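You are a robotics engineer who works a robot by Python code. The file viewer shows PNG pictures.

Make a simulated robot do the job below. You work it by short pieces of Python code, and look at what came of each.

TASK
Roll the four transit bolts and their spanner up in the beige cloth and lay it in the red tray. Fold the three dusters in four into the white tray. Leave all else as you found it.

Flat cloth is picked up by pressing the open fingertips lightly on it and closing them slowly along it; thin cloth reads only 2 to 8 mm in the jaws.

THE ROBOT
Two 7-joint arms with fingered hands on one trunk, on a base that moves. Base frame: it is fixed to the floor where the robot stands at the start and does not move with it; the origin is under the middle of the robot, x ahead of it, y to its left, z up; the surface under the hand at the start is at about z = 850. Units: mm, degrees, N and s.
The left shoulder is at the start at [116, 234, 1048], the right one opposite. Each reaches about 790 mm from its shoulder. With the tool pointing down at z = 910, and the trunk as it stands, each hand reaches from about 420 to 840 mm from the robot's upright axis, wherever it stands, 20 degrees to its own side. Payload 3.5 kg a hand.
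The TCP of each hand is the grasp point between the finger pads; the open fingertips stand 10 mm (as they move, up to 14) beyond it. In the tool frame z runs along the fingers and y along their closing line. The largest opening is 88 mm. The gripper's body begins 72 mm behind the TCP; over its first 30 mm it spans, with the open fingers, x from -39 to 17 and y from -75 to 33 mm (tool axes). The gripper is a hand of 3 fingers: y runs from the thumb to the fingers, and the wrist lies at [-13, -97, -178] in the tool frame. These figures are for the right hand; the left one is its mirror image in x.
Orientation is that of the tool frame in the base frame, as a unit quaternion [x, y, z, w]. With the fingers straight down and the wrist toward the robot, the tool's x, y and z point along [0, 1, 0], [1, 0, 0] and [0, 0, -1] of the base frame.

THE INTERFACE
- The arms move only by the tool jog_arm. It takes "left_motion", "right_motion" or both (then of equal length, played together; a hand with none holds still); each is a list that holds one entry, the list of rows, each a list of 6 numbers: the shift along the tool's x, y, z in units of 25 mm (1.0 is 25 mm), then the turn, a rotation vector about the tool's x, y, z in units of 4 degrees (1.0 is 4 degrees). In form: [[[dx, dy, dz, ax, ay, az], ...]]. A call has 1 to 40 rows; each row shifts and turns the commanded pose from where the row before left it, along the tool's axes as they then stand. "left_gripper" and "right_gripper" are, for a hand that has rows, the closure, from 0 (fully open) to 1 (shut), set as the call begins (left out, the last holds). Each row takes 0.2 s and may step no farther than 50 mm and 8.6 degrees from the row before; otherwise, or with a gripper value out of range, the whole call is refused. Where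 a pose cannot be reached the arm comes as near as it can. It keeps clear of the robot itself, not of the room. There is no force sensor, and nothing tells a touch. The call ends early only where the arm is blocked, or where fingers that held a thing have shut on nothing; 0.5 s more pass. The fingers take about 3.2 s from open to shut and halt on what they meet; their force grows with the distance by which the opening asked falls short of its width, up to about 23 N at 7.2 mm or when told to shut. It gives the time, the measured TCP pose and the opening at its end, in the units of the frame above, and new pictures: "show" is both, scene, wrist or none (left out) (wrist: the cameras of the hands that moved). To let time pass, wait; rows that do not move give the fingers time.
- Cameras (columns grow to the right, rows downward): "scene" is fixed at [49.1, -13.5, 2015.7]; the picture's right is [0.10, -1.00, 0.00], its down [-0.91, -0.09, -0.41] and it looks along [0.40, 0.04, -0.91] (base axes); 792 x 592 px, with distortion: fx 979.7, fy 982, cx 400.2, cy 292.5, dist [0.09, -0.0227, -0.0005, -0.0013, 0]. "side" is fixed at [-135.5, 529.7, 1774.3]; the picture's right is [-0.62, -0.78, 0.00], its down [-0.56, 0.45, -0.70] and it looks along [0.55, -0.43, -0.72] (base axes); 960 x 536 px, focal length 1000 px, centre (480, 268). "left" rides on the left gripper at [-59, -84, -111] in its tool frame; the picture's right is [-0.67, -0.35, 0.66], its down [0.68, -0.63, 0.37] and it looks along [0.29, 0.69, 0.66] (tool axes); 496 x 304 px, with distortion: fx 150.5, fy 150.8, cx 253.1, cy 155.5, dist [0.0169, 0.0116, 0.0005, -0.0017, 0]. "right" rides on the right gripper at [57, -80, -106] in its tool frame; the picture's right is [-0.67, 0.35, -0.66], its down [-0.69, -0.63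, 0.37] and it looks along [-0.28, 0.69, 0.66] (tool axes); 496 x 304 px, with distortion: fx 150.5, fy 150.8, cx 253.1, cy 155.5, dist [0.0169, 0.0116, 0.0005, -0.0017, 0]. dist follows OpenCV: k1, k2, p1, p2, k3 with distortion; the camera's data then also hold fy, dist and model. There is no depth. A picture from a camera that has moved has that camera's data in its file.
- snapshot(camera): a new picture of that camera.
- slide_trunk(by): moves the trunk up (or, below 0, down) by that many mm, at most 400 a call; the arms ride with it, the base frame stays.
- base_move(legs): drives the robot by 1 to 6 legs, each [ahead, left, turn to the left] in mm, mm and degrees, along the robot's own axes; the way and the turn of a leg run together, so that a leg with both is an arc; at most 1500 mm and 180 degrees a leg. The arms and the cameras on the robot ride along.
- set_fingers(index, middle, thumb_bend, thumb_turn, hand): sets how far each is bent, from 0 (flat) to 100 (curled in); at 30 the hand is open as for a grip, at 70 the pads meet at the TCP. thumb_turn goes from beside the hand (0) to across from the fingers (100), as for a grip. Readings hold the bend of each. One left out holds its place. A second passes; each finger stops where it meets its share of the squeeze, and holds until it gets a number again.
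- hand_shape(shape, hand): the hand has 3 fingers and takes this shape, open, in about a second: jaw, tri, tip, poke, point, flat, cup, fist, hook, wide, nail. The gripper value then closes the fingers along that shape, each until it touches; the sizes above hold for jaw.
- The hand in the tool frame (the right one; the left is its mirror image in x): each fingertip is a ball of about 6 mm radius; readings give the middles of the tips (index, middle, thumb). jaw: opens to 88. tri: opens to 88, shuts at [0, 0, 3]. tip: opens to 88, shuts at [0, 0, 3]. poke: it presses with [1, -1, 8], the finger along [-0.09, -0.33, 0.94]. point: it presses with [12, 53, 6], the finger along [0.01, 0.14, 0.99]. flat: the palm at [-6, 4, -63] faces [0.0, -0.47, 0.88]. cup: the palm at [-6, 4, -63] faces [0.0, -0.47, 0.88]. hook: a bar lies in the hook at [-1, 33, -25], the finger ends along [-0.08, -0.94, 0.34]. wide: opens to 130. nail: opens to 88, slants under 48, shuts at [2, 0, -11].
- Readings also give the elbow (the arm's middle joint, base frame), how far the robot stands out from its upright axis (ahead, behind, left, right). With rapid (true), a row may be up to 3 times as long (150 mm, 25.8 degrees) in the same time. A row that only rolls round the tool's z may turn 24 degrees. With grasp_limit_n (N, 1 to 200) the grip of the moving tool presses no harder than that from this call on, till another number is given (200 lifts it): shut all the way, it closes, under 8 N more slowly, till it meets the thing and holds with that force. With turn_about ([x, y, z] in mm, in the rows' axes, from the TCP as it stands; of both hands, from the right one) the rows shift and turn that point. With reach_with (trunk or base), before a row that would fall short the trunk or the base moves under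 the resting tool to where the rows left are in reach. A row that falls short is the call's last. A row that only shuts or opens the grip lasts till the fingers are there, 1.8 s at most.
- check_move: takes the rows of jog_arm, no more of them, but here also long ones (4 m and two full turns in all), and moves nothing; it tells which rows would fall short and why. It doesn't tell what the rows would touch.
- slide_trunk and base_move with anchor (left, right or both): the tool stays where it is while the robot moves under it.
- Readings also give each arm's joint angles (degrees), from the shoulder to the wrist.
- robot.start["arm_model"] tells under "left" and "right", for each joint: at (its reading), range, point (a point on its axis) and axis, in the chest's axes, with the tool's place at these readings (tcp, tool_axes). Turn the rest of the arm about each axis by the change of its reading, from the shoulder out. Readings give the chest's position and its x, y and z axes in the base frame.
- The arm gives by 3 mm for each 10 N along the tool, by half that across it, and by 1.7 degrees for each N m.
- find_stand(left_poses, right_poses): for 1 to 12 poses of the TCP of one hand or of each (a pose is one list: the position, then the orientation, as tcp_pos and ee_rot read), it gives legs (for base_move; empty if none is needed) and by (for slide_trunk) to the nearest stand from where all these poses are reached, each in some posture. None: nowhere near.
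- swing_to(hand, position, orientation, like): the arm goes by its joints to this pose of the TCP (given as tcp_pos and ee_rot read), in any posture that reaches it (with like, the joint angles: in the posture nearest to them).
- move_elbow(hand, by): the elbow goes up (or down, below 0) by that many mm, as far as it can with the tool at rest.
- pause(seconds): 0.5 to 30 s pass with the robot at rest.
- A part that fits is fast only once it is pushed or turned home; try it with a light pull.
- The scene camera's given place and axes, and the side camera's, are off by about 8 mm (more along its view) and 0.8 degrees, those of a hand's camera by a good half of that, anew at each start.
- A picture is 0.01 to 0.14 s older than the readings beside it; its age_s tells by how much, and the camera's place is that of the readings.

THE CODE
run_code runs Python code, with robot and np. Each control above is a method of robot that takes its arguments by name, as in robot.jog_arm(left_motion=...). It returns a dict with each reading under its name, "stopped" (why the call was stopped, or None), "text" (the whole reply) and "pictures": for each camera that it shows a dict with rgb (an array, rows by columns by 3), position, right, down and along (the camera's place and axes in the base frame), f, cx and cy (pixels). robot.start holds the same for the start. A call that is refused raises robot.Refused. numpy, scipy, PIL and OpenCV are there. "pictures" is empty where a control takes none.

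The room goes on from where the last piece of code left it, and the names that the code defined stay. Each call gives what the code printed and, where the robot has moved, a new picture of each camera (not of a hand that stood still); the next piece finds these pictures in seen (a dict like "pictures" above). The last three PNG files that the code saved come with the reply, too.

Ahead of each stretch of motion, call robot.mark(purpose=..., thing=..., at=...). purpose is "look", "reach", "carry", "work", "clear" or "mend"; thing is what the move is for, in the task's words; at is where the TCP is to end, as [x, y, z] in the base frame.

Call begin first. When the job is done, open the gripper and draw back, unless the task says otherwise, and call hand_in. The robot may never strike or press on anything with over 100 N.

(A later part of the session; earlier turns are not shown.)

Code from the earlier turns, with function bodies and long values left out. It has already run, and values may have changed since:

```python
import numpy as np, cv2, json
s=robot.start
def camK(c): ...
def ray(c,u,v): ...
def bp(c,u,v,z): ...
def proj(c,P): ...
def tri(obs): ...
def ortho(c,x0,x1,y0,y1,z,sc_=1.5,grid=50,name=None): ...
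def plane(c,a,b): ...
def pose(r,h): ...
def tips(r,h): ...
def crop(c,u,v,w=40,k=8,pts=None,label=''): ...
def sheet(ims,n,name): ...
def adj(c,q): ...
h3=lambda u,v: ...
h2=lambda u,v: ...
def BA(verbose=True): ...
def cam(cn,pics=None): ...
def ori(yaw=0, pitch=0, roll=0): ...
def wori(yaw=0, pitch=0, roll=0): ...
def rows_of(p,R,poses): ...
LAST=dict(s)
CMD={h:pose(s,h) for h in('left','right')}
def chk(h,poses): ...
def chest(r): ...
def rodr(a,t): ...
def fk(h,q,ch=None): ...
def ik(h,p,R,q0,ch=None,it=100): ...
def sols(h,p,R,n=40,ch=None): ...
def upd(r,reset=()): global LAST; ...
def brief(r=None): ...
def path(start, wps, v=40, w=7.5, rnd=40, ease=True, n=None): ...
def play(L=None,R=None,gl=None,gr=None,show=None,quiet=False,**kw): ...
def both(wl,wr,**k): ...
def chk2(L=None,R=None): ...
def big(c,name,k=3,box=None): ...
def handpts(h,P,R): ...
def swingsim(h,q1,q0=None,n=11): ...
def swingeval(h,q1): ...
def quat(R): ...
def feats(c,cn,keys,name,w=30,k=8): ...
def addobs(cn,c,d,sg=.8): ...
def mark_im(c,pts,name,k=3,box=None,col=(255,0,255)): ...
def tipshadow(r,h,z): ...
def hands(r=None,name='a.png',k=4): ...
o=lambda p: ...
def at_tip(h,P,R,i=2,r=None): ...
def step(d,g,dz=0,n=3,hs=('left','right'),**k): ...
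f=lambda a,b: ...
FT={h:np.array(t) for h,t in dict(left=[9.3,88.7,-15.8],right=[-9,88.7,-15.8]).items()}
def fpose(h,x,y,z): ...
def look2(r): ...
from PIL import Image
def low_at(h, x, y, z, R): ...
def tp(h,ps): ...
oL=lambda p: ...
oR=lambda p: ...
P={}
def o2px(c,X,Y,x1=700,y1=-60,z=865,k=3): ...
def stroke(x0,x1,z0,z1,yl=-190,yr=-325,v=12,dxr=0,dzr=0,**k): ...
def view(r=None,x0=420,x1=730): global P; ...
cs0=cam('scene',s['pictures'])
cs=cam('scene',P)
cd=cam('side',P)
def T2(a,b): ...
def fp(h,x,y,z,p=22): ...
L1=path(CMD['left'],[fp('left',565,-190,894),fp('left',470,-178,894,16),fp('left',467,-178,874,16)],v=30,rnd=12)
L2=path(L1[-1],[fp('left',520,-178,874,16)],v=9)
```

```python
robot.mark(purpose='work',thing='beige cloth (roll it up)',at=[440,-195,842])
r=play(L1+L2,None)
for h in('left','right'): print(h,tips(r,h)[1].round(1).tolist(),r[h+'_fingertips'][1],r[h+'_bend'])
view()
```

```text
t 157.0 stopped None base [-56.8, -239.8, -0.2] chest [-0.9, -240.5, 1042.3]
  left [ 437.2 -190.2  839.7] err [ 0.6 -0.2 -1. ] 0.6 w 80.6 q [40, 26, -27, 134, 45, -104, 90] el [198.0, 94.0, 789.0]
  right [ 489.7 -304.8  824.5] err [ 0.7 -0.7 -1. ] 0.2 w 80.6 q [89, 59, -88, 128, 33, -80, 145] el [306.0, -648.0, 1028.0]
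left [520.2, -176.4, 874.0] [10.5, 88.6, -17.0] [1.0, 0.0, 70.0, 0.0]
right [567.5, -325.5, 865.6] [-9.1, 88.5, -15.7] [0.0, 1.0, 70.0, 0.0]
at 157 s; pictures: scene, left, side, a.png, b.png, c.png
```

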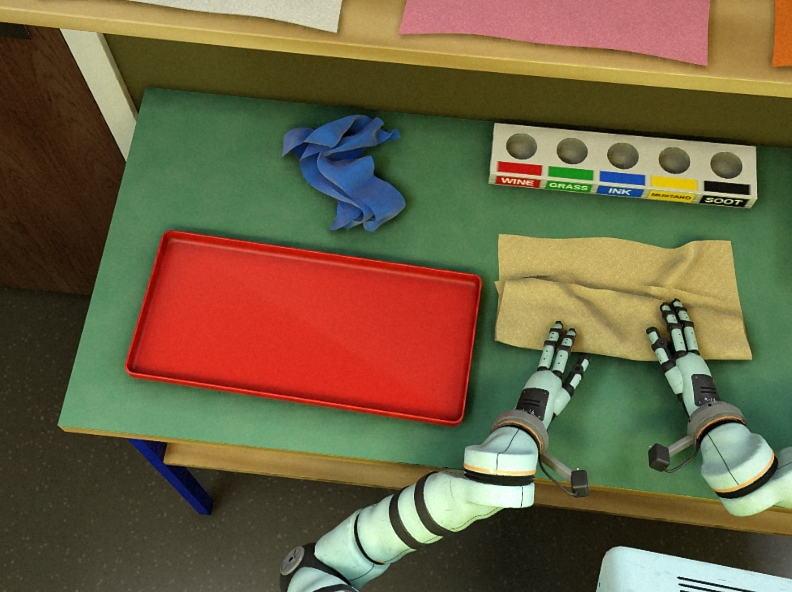

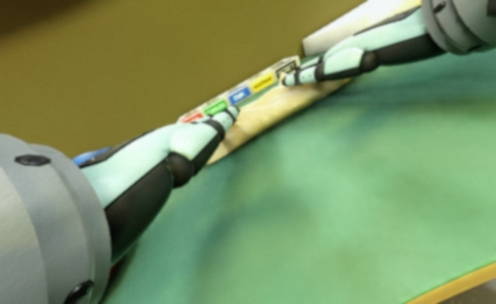

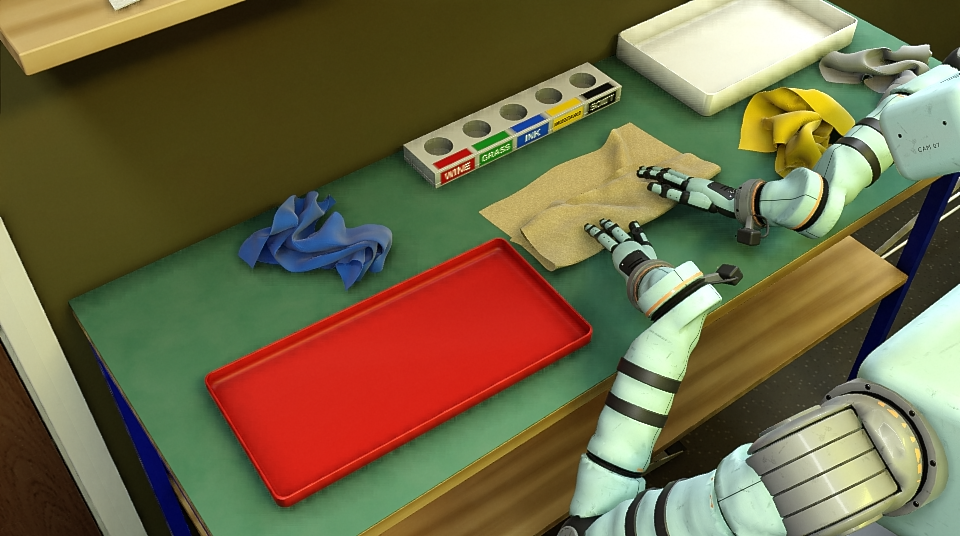

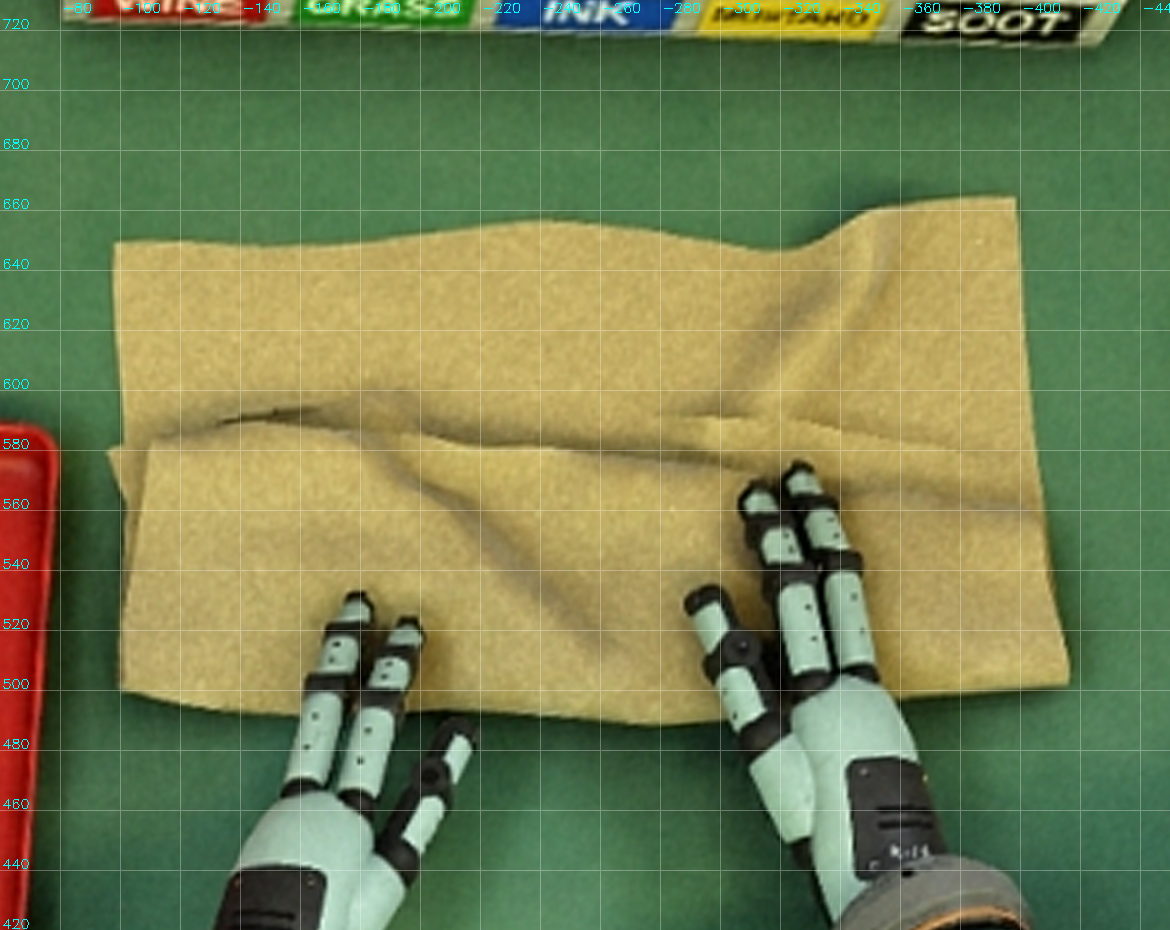

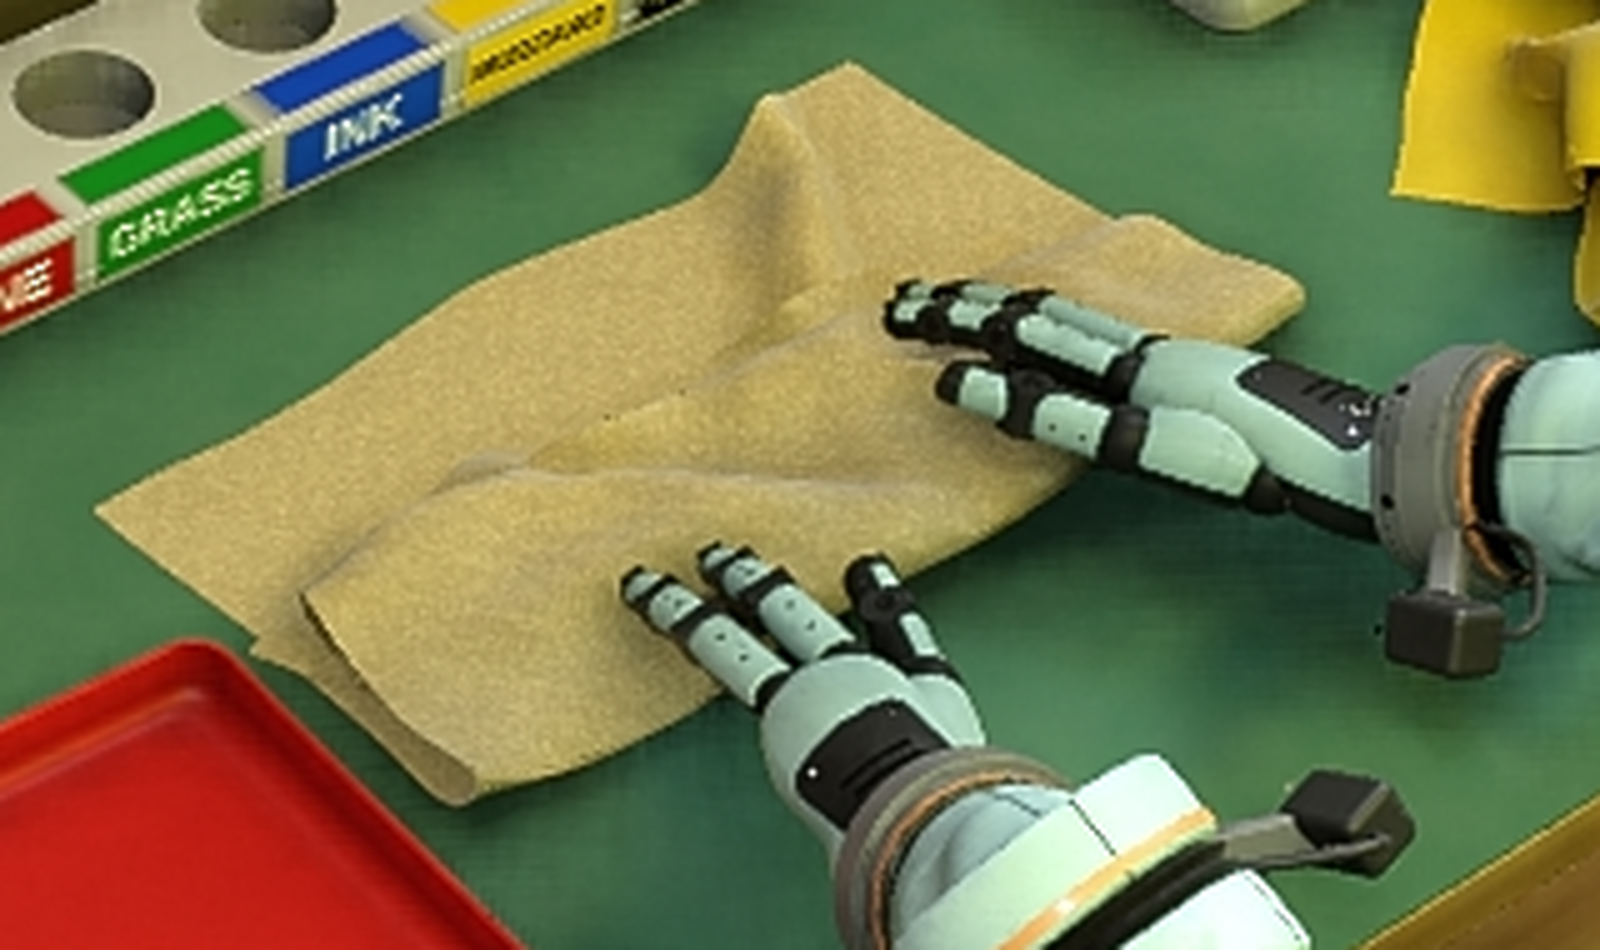

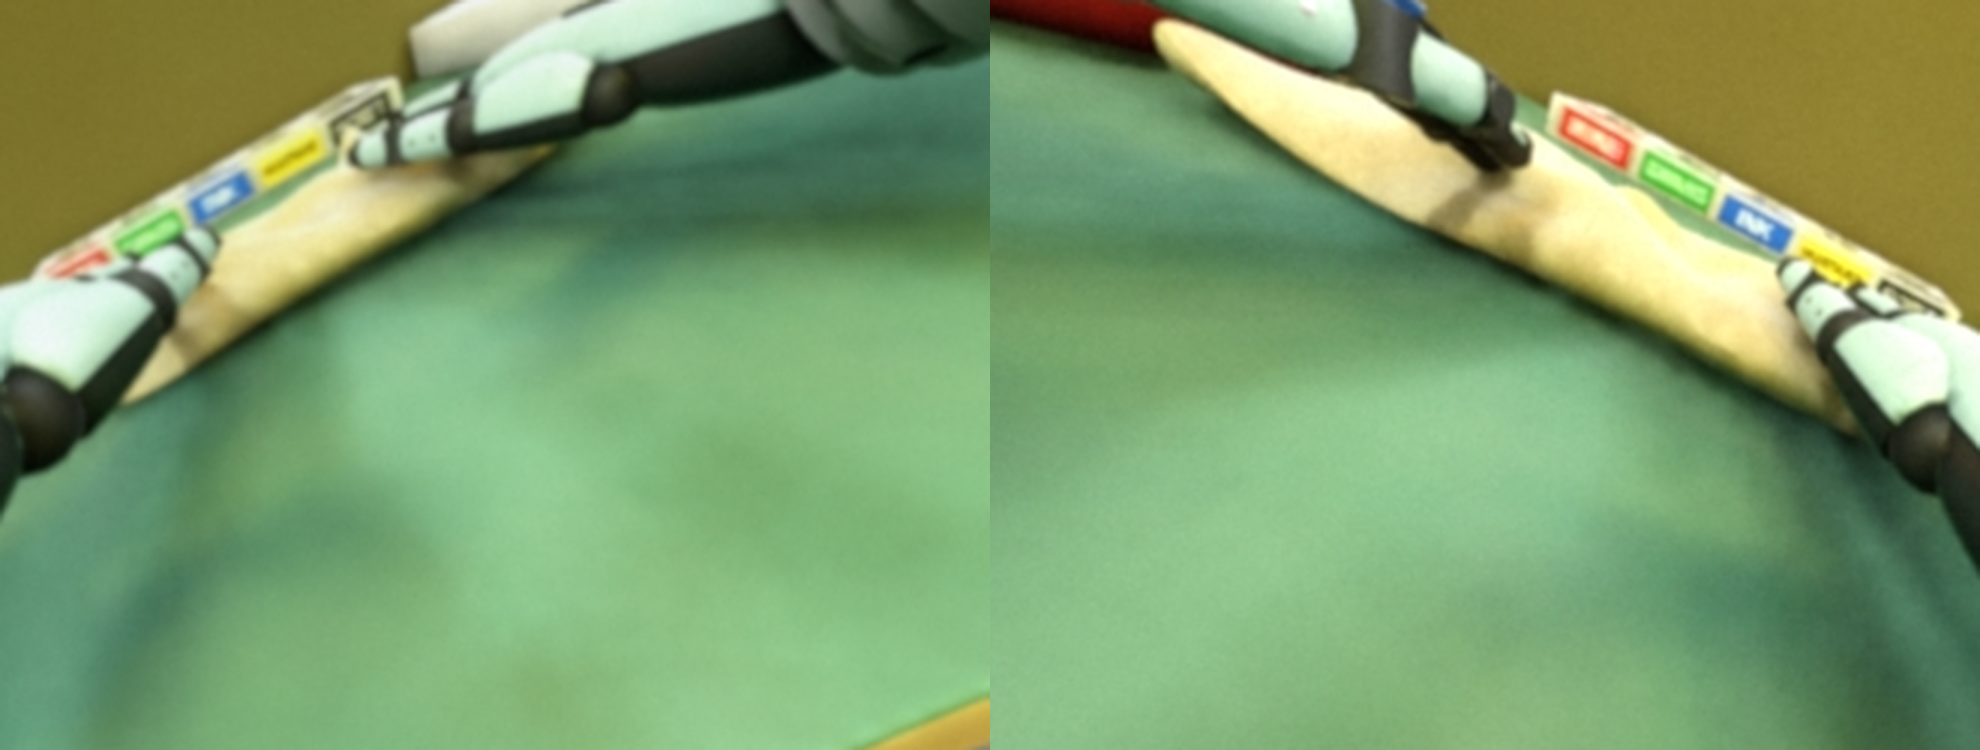

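```python
cs=cam('scene',P); cd=cam('side',P)
big(P['scene'],'a.png',10,(630,215,770,315)); big(P['side'],'b.png',12,(570,110,700,190))
def TO(a,b):
    u=proj(cs,np.array([[730-a[1]/3,-60-a[0]/3,865.]]))[0]
    p,e=tri([(cs,u[0],u[1]),(cd,460+b[0]/5-.5,110+b[1]/5-.5)]); return p.round(1),round(float(e[0]),1)
for nm,(a,b) in dict(crest=((878,210),(762,100)),lfoot=((790,250),(690,197)),corner=((1015,198),(850,62)),lcorner=((114,243),(96,511)),mid=((545,220),(475,285)),lfront=((150,442),(302,597))).items(): print(nm,TO(a,b))
```

```text
crest (array([ 657.9, -351. ,  870. ]), 0.5)
lfoot (array([ 659.9, -328.7,  842.7]), 1.7)
corner (array([ 671.3, -402.7,  851.7]), 0.3)
lcorner (array([656.2, -99.2, 850.4]), 0.4)
mid (array([ 663.8, -244.5,  850.9]), 0.2)
lfront (array([ 581.5, -109.9,  867. ]), 0.2)
at 157 s; pictures: a.png, b.png
```

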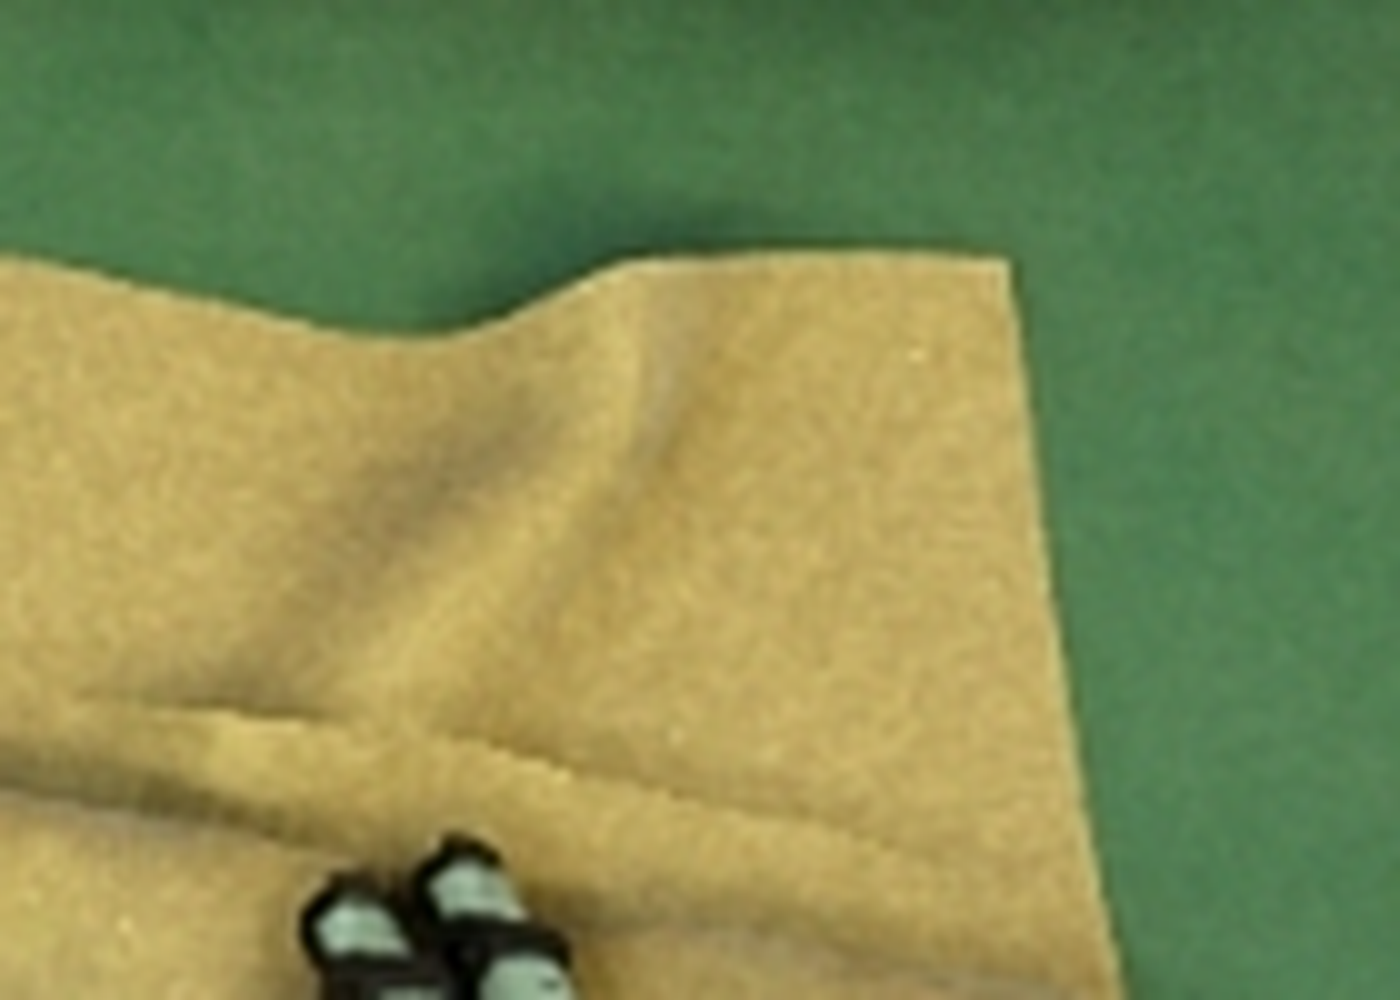

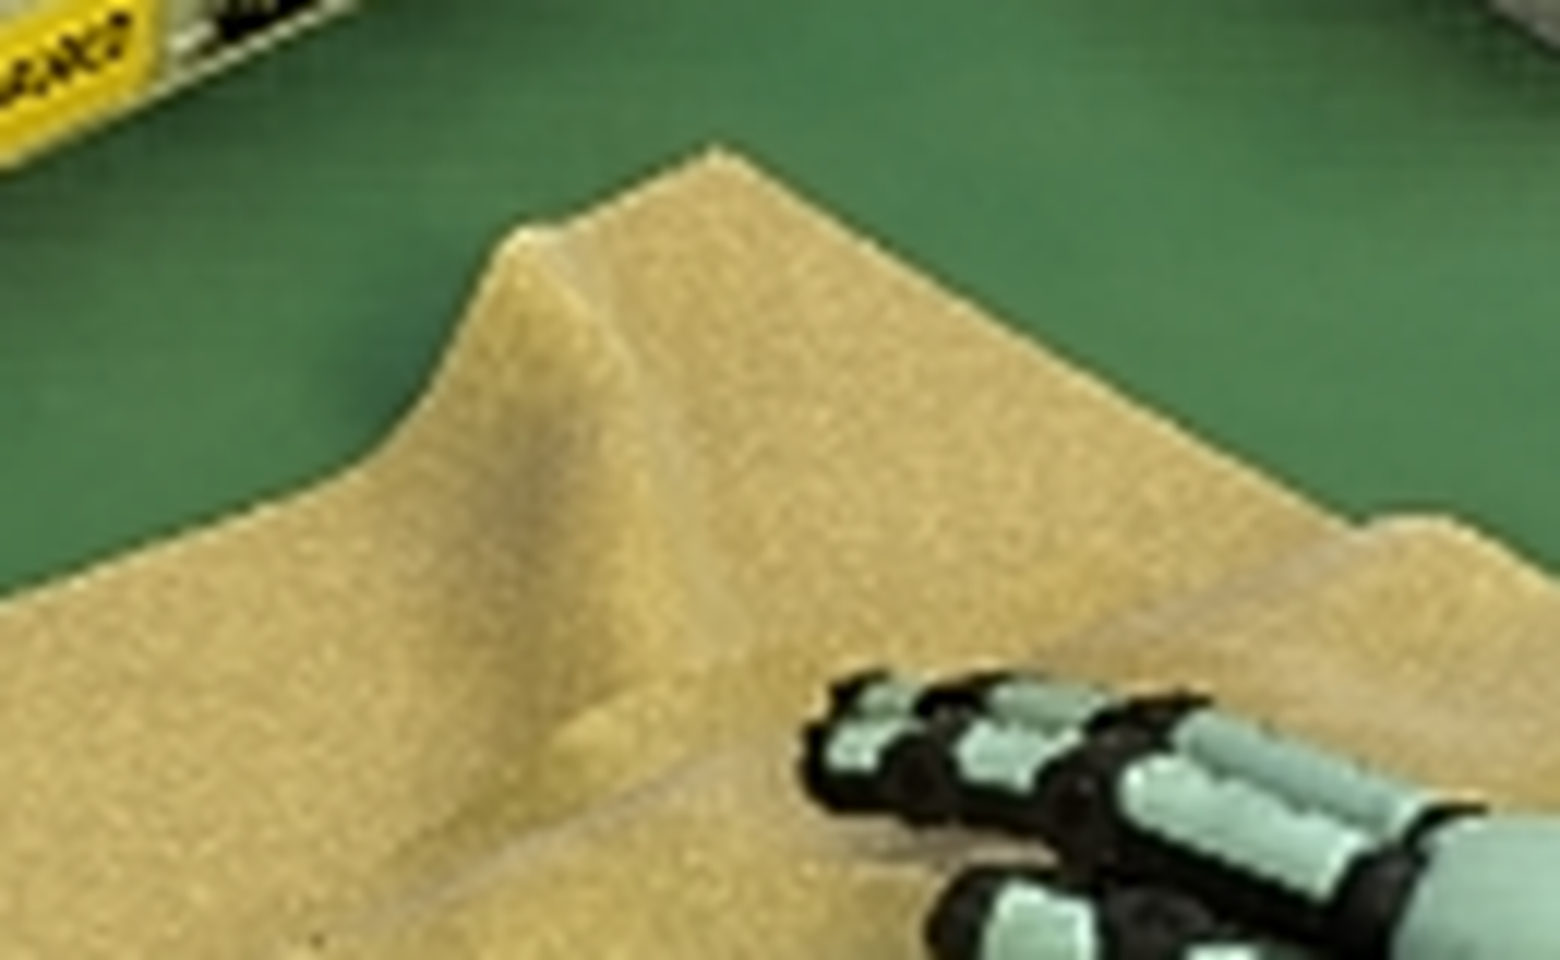

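```python
robot.mark(purpose='reach',thing='far edge of the beige cloth',at=[580,-350,945])
tl=(np.array([545,-190,955.]),ori(-4,-5,-12)); tr=(np.array([575,-345,950.]),ori(8,-15,6))
wl=[(CMD['left'][0]+[0,0,70],CMD['left'][1]),tl]; wr=[(CMD['right'][0]+[0,0,70],CMD['right'][1]),tr]
L,R=both(wl,wr,v=35,w=7,rnd=25)
print(chk2(L,R),len(L))
for ps,h in((L,'left'),(R,'right')): print([round(min(t[2] for t in tp(h,p))) for p in ps])
# where the left elbow would go
q=np.array(LAST['left_joint angles'])
for p,Rm in L:
    q,e=ik('left',p,Rm,q); pts=fk('left',q)[2]; print(np.round(q).astype(int).tolist(),pts[3].round(0),pts[5].round(0))
```

```text
every row is in reach 10
[886, 908, 929, 944, 949, 952, 956, 958, 961, 962]
[884, 915, 936, 939, 940, 941, 941, 941, 941, 941]
[42, 26, -26, 134, 49, -108, 92] [207.  89. 793.] [ 305. -105.  982.]
[45, 24, -24, 135, 53, -114, 94] [221.  80. 800.] [ 305. -105. 1003.]
[48, 23, -22, 135, 59, -120, 97] [236.  71. 808.] [ 306. -105. 1024.]
[52, 23, -20, 133, 64, -125, 99] [252.  64. 821.] [ 317. -106. 1043.]
[57, 22, -18, 128, 72, -130, 101] [274.  56. 840.] [ 342. -111. 1064.]
[62, 23, -17, 121, 78, -133, 102] [292.  49. 861.] [ 372. -115. 1082.]
[67, 23, -17, 113, 83, -136, 102] [308.  42. 882.] [ 402. -121. 1100.]
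[72, 23, -17, 105, 86, -137, 100] [323.  35. 905.] [ 432. -126. 1116.]
[76, 22, -17, 98, 88, -138, 99] [332.  27. 923.] [ 457. -131. 1129.]
[78, 22, -17, 95, 89, -138, 98] [336.  23. 932.] [ 468. -133. 1134.]
at 157 s; pictures: scene, side
```

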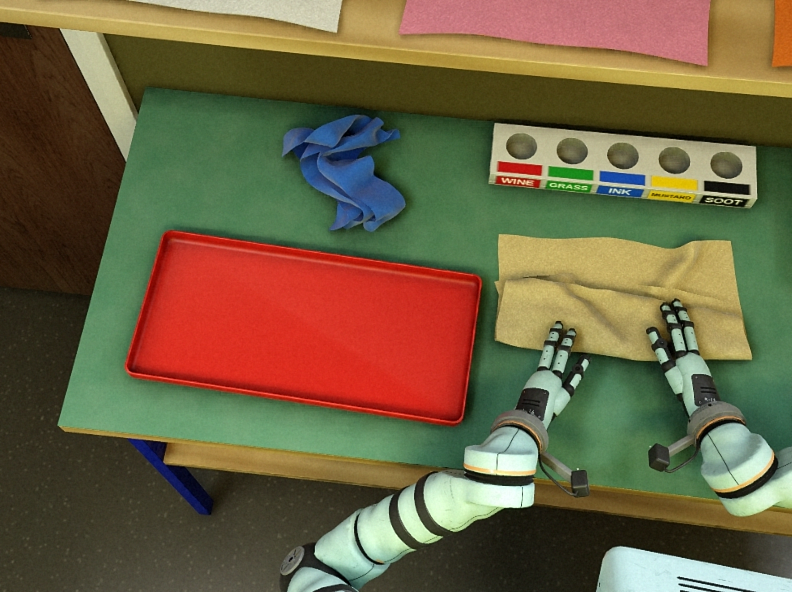

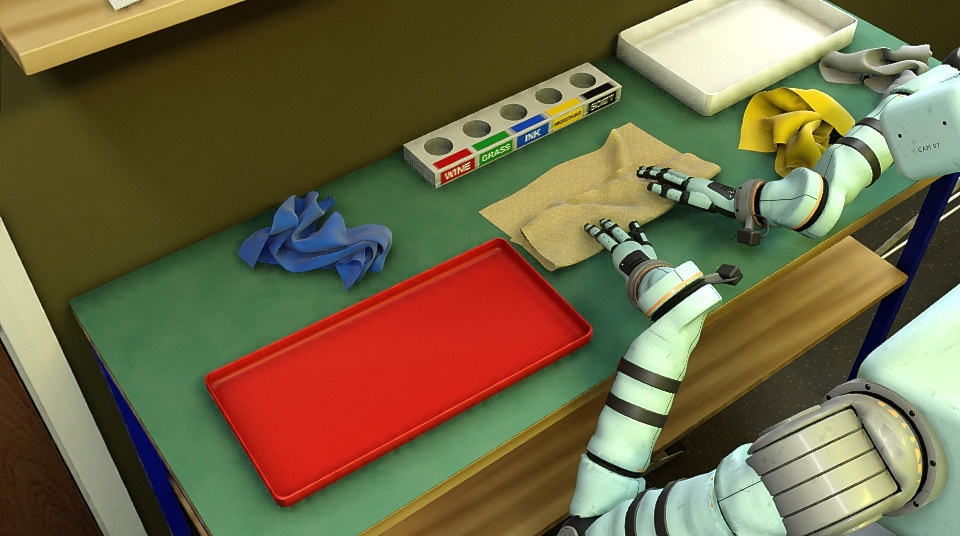

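```python
def elbow_sweep(h,p,Rm,q,n=40,sg=1):
    out=[]; q,_=ik(h,p,Rm,q)
    for _ in range(n):
        Pp,Rr,pts,axs=fk(h,q); J=np.vstack([np.cross(axs,Pp-pts).T/200,axs.T]); nv=np.linalg.svd(J)[2][-1]
        e1=fk(h,q+nv)[2][3]; 
        if (e1[2]-pts[3][2])*sg<0: nv=-nv
        out.append((q.copy(),pts[3],pts[5])); q,_=ik(h,p,Rm,q+nv*6)
    return out
def edge_clear(e,w):
    S=e+np.linspace(0,1,20)[:,None]*(w-e); return float(np.min(np.hypot(np.maximum(338-S[:,0],0),np.maximum(S[:,2]-850,0))))
for dz in (0,50):
    print(dz)
    for q,e,w in elbow_sweep('left',CMD['left'][0]+[0,0,dz],CMD['left'][1],np.array(LAST['left_joint angles']),n=24)[::2]: print(np.round(q).astype(int).tolist(),e.round(0),round(edge_clear(e,w)))
```

```text
0
[40, 26, -27, 134, 46, -104, 90] [199.  93. 790.] 89
[44, 33, -32, 134, 47, -102, 97] [216. 120. 815.] 88
[49, 40, -37, 134, 47, -99, 104] [233. 143. 843.] 88
[54, 45, -43, 134, 47, -95, 110] [247. 160. 874.] 90
[59, 50, -50, 135, 47, -92, 116] [261. 171. 905.] 95
[66, 54, -57, 135, 46, -89, 121] [272. 178. 936.] 108
[72, 57, -64, 135, 45, -86, 127] [281. 181. 966.] 124
[79, 60, -72, 135, 44, -84, 132] [290. 181. 994.] 124
[86, 61, -80, 135, 43, -81, 137] [ 296.  177. 1022.] 124
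[93, 62, -88, 135, 41, -79, 142] [ 302.  171. 1048.] 124
[100, 62, -95, 135, 39, -77, 147] [ 307.  163. 1074.] 124
[107, 61, -103, 135, 37, -74, 152] [ 310.  152. 1098.] 124
50
[47, 23, -22, 135, 58, -119, 96] [232.  72. 805.] 86
[51, 31, -27, 136, 59, -115, 102] [245. 102. 830.] 82
[54, 38, -32, 136, 60, -110, 108] [258. 128. 859.] 80
[59, 44, -37, 136, 60, -105, 113] [268. 149. 891.] 81
[64, 50, -44, 136, 59, -100, 117] [277. 164. 924.] 96
[70, 55, -50, 137, 58, -96, 122] [284. 174. 957.] 120
[76, 59, -58, 137, 57, -92, 126] [289. 180. 988.] 147
[83, 61, -65, 137, 56, -88, 130] [ 292.  182. 1018.] 173
[90, 63, -73, 137, 54, -84, 134] [ 295.  181. 1046.] 173
[97, 65, -81, 137, 52, -80, 138] [ 296.  177. 1073.] 173
[104, 65, -89, 138, 50, -77, 142] [ 297.  171. 1099.] 173
[111, 65, -97, 137, 48, -74, 146] [ 297.  163. 1123.] 173
at 157 s; pictures: none, as the robot has not moved
```

```python
r=upd(robot.move_elbow(hand='left',by=230)); brief()
assert r['left_elbow'][2]>960
wl=[(CMD['left'][0]+[0,0,70],CMD['left'][1]),tl]; wr=[(CMD['right'][0]+[0,0,70],CMD['right'][1]),tr]
L,R=both(wl,wr,v=35,w=7,rnd=25)
r=play(L,R)
r=upd(robot.hand_shape(shape='jaw',hand='right')); r=upd(robot.hand_shape(shape='jaw',hand='left')); brief()
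view()
```

```text
t 158.8 stopped None base [-56.8, -239.8, -0.2] chest [-1.3, -240.3, 1043.7]
  left [ 436.8 -189.8  839.7] err [ 0.2  0.2 -1. ] 0.2 w 80.6 q [84, 60, -78, 136, 43, -83, 136] el [295.0, 179.0, 1014.0]
  right [ 489.6 -304.7  824.5] err [ 0.6 -0.6 -1. ] 0.2 w 80.6 q [89, 59, -88, 127, 32, -80, 145] el [305.0, -648.0, 1029.0]
t 161.4 stopped None base [-56.8, -239.8, -0.2] chest [0.2, -240.7, 1043.2]
  left [ 544.8 -190.7  954. ] err [-0.2 -0.7 -1. ] 0.5 w 80.6 q [109, 54, -73, 97, 101, -82, 94] el [326.0, 119.0, 1115.0]
  right [ 576.1 -345.4  948.4] err [ 1.1 -0.4 -1.6] 0.3 w 80.6 q [116, 54, -86, 80, 120, -82, 69] el [324.0, -586.0, 1143.0]
t 163.3 stopped None base [-56.8, -239.8, -0.2] chest [0.2, -240.5, 1043.2]
  left [ 544.8 -190.4  953.6] err [-0.2 -0.4 -1.4] 0.4 w 82.2 q [109, 54, -73, 97, 101, -82, 94] el [326.0, 119.0, 1115.0]
  right [ 576.2 -345.2  948.1] err [ 1.2 -0.2 -1.9] 0.2 w 85.5 q [116, 54, -86, 80, 120, -82, 69] el [324.0, -586.0, 1143.0]
at 163 s; pictures: scene, right, left, side, a.png, b.png, c.png
```

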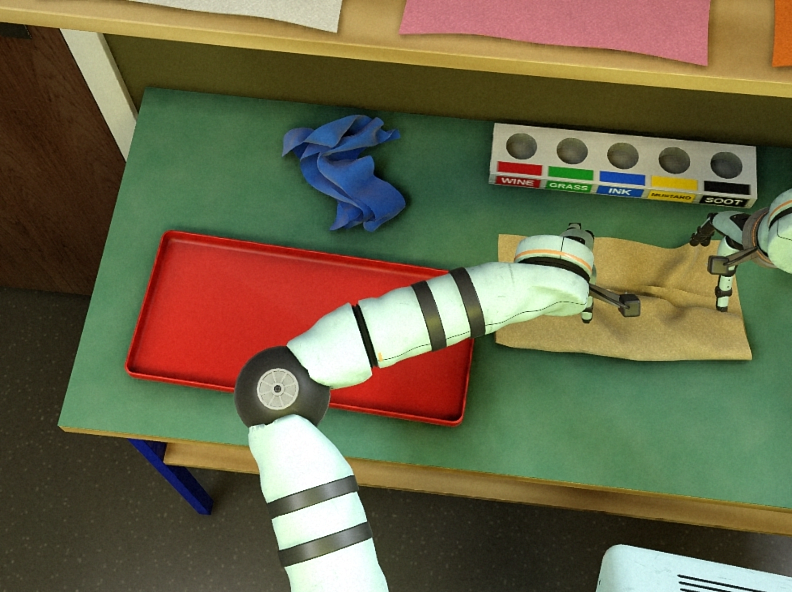

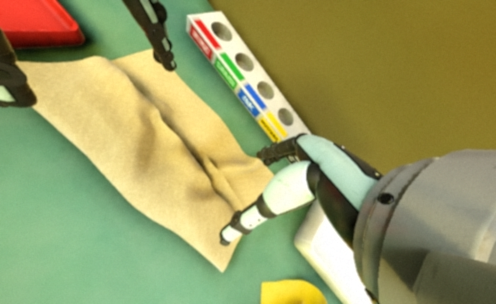

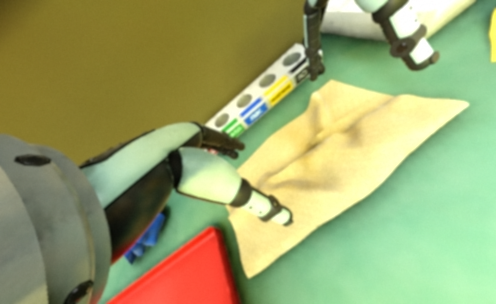

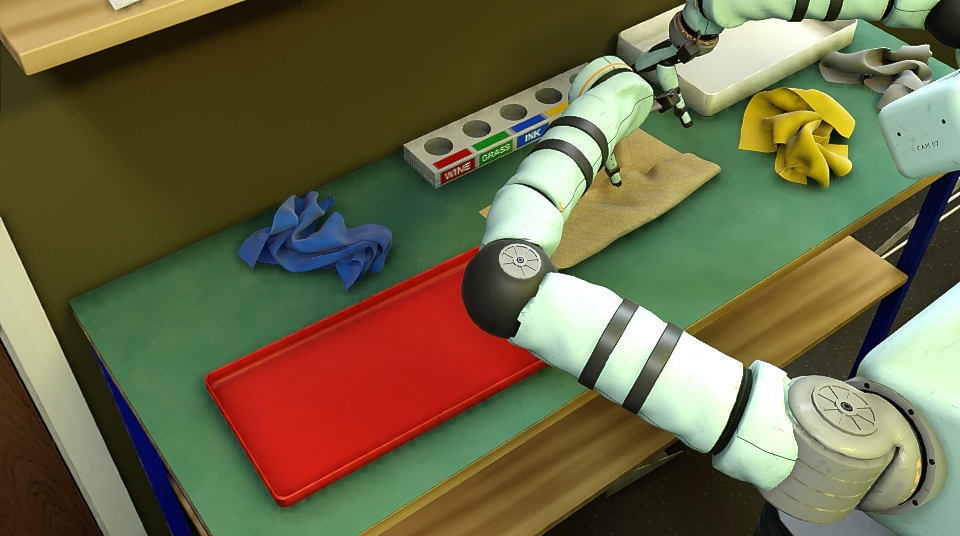

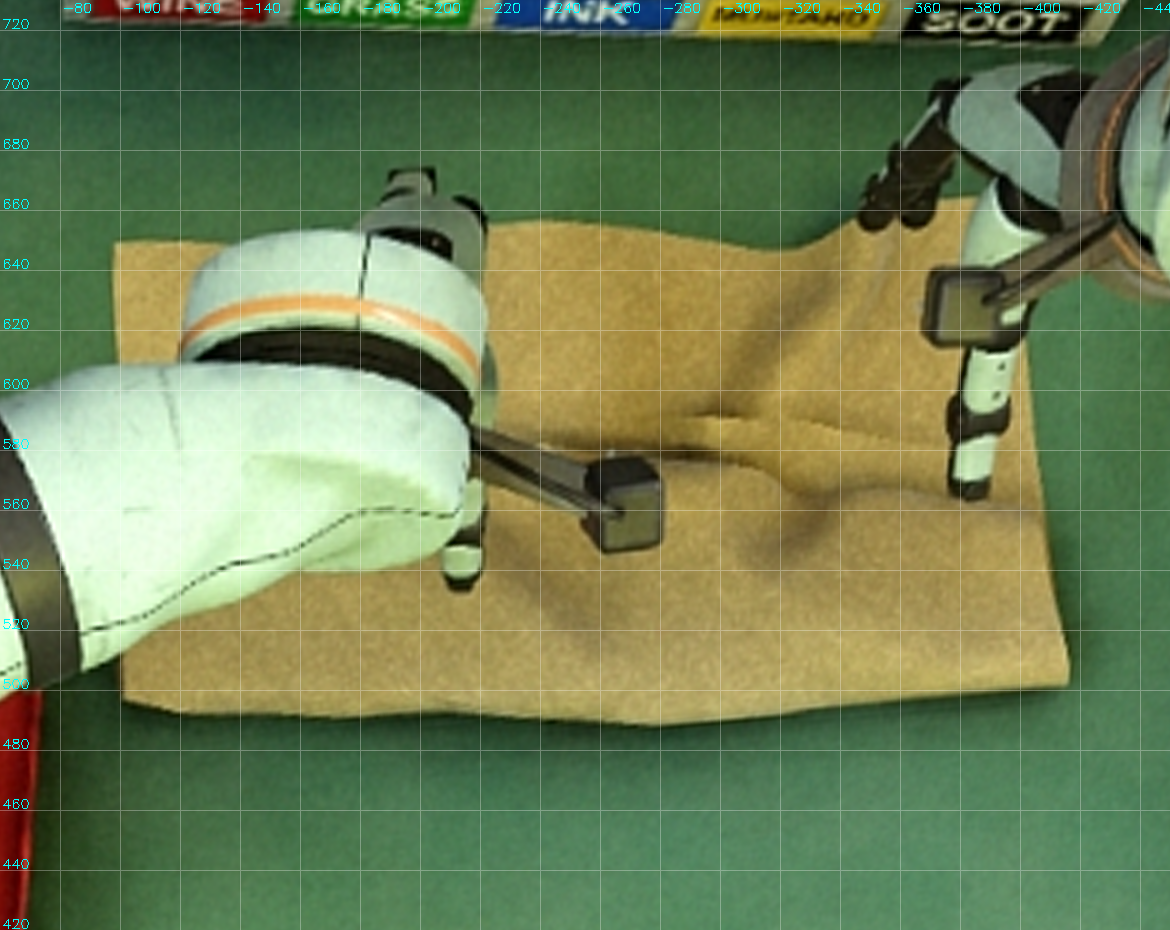

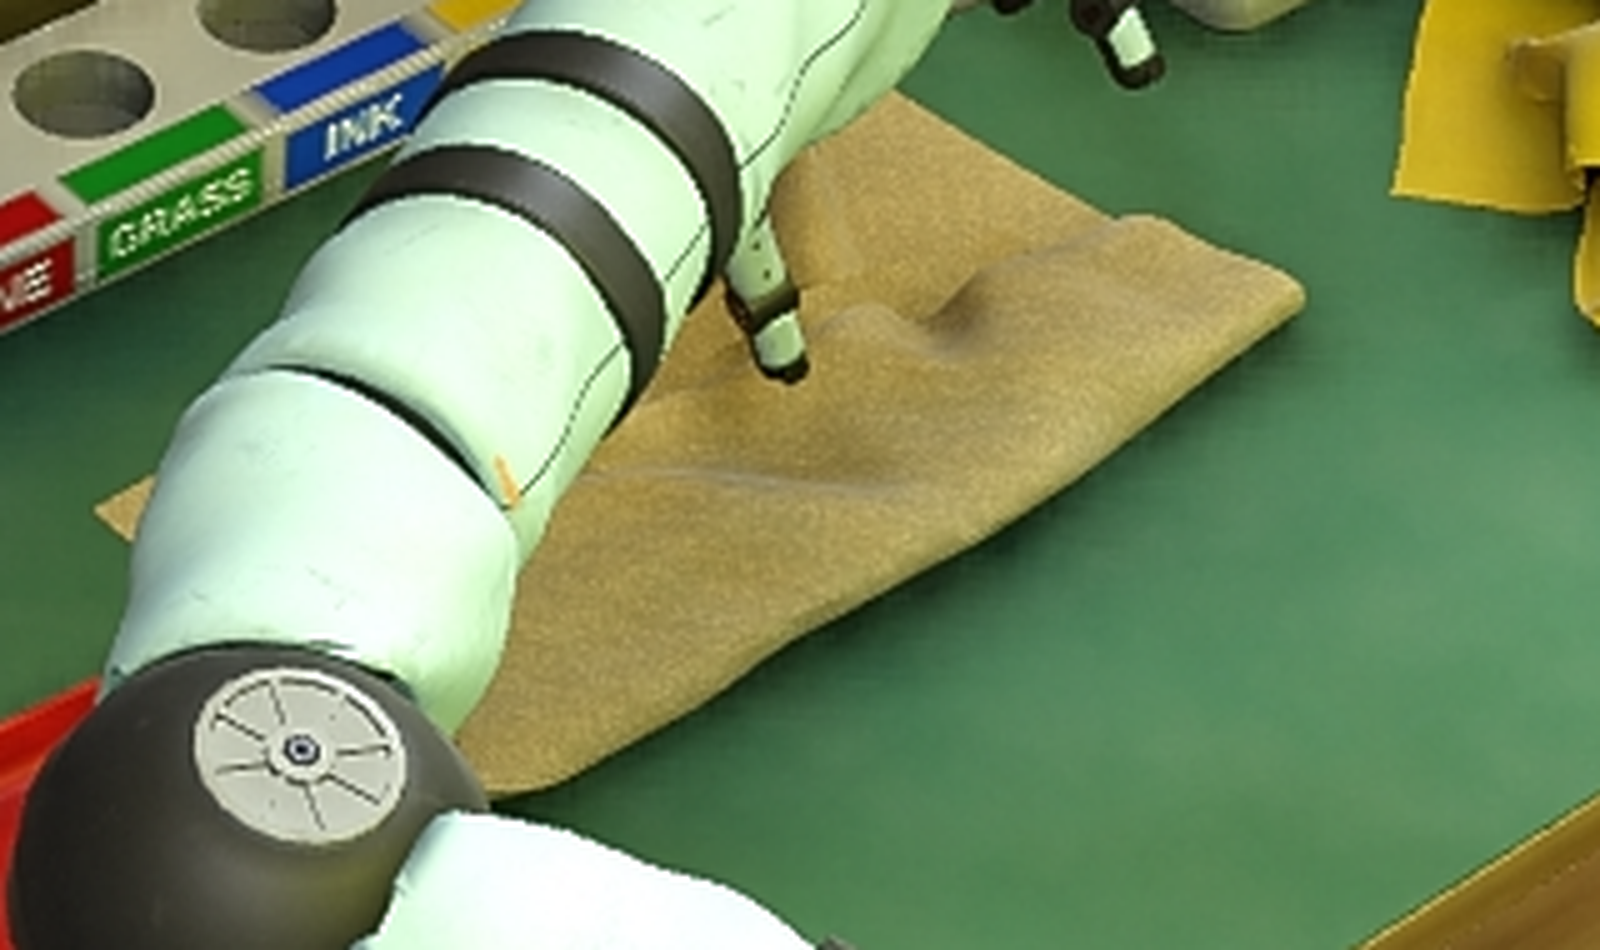

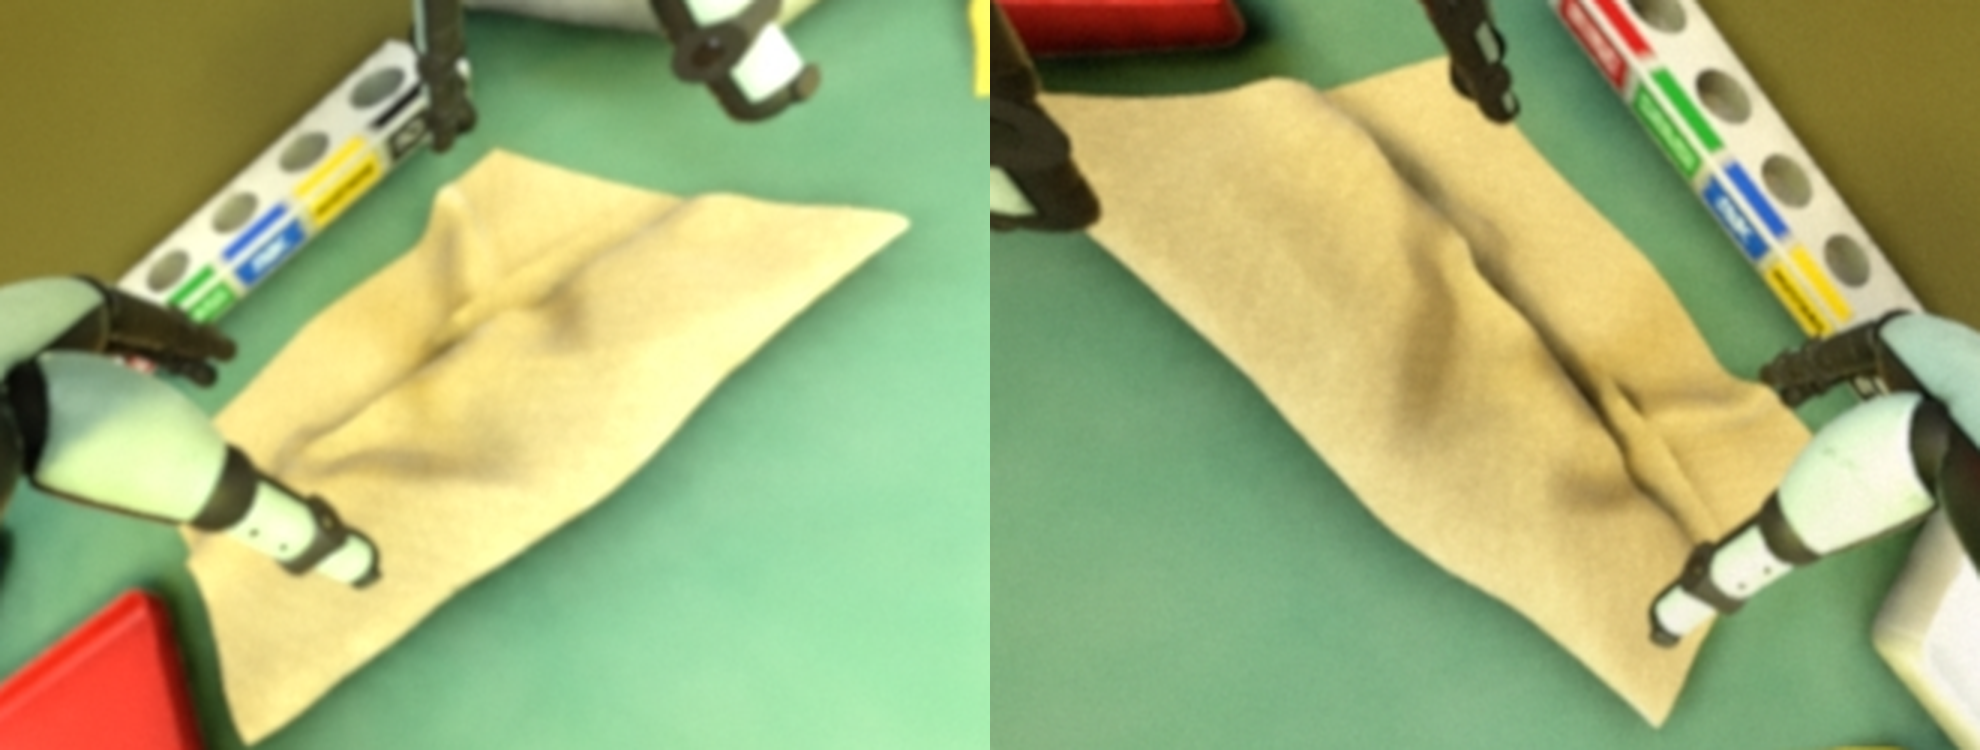

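```python
def jt(h,g):
    # fingertip places (tool frame) for a jaw closure g
    w=88*(1-g); sg=1 if h=='right' else -1
    return np.array([[5*sg,w/2+6,3.3],[-9*sg,w/2+6,4.0],[0,-w/2-6,2.5]])
def fing_at(h,Pt,Rm,g): return (np.array(Pt,float)-Rm@jt(h,g)[:2].mean(0),Rm)
Rr_=ori(-10,-25,0)
wr=[fing_at('right',[668,-354,905],Rr_,.6),fing_at('right',[671,-355,859.5],Rr_,.6)]
R=path(CMD['right'],wr,v=22,w=5,rnd=15)
print(chk2(None,R),len(R),wr[-1][0])
Rl_=ori(-4,-25,-12)
print(chk2(path(CMD['left'],[fing_at('left',[675,-220,859.5],Rl_,.6)]),None))
```

```text
every row is in reach 8 [ 651.8 -349.6  872.8]
left hand would fall short: row 5 (row 5: the arm is stretched; short by 14.0 mm and 2.0 degrees; the last pose is in reach with the trunk moved by -50.0 mm; with reach_with the robot looks for a place from which the rows are in reach)
at 163 s; pictures: scene, side
```

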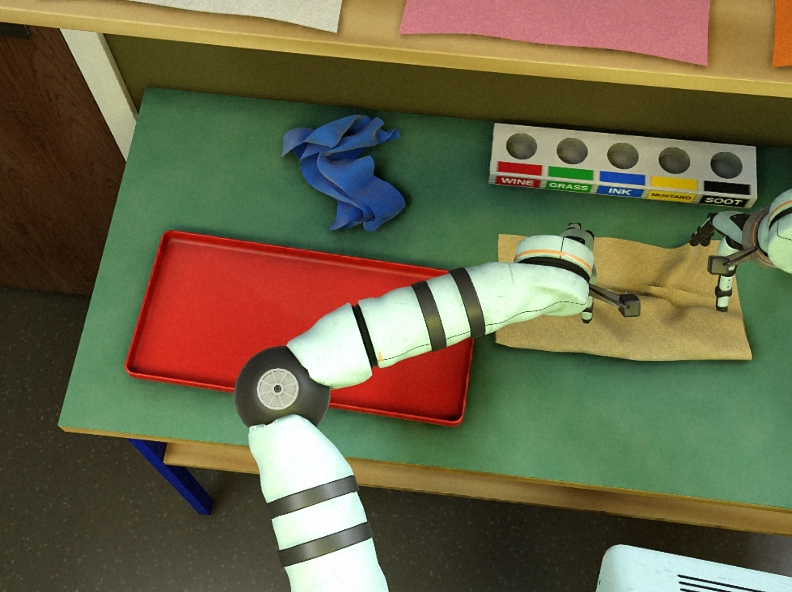

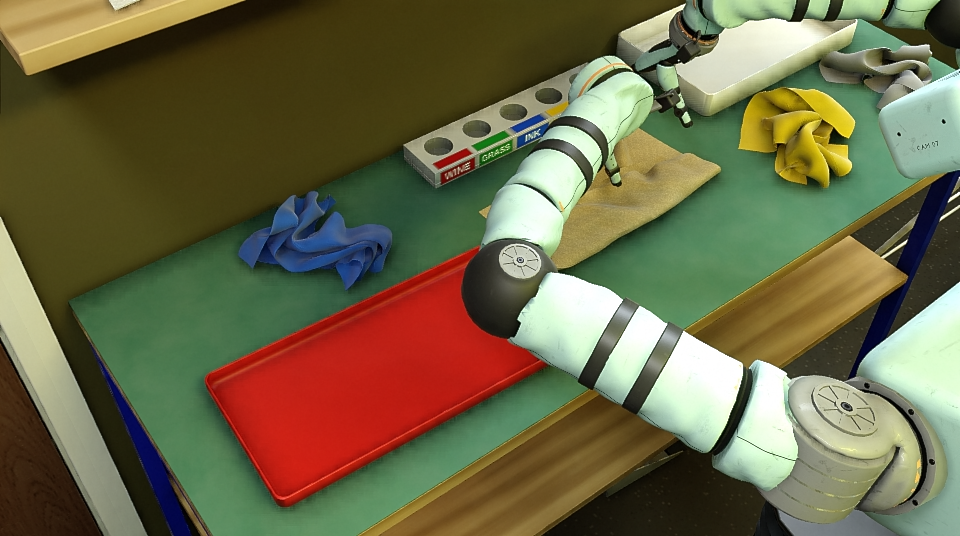

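```python
robot.mark(purpose='reach',thing='far edge of the beige cloth',at=[652,-350,873])
r=upd(robot.base_move(legs=[[45,0,0]]),reset=('left','right')); brief()
R=path(CMD['right'],wr,v=18,w=5,rnd=15)
print(chk2(None,R),len(R))
r=play(None,R,gr=0.6)
print(tips(r,'right').round(1).tolist(), r['right_fingertips'])
def view2(box_s=(600,200,792,330),box_d=(540,70,760,220)):
    global P
    P={n:robot.snapshot(camera=n)['pictures'][n] for n in ('scene','side','left','right')}
    big(P['scene'],'a.png',6,box_s); big(P['side'],'b.png',6,box_d)
    Image.fromarray(np.hstack([mark_im(P['left'],None,None,4,(190,0,440,230)),mark_im(P['right'],None,None,4,(90,40,340,270))])).save('c.png')
view2()
```

```text
t 164.8 stopped None base [-15.6, -239.5, 0.1] chest [45.2, -240.5, 1043.1]
  left [ 589.3 -190.1  953.5] err [0. 0. 0.] 0.0 w 83.2 q [109, 55, -73, 98, 101, -82, 94] el [370.0, 119.0, 1115.0]
  right [ 620.6 -345.2  948.3] err [0. 0. 0.] 0.0 w 85.3 q [116, 54, -86, 80, 120, -82, 69] el [368.0, -587.0, 1144.0]
every row is in reach 8
t 166.7 stopped None base [-15.8, -239.5, 0.1] chest [44.7, -240.3, 1043.2]
  left [ 589.1 -189.8  953.4] err [-0.2  0.3 -0.1] 0.0 w 83.2 q [109, 54, -73, 97, 101, -82, 94] el [370.0, 119.0, 1115.0]
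  right [ 652.1 -348.9  872.6] err [ 0.3  0.7 -0.2] 0.1 w 34.6 q [113, 39, -93, 58, 125, -89, 78] el [396.0, -523.0, 1106.0]
[[673.2, -346.5, 860.0], [669.7, -360.9, 860.1], [629.0, -344.7, 881.1]] [[6.0, 23.8, 2.9], [-8.8, 22.9, 3.1], [0.1, -24.9, 2.2]]
at 167 s; pictures: scene, right, left, side, a.png, b.png, c.png
```

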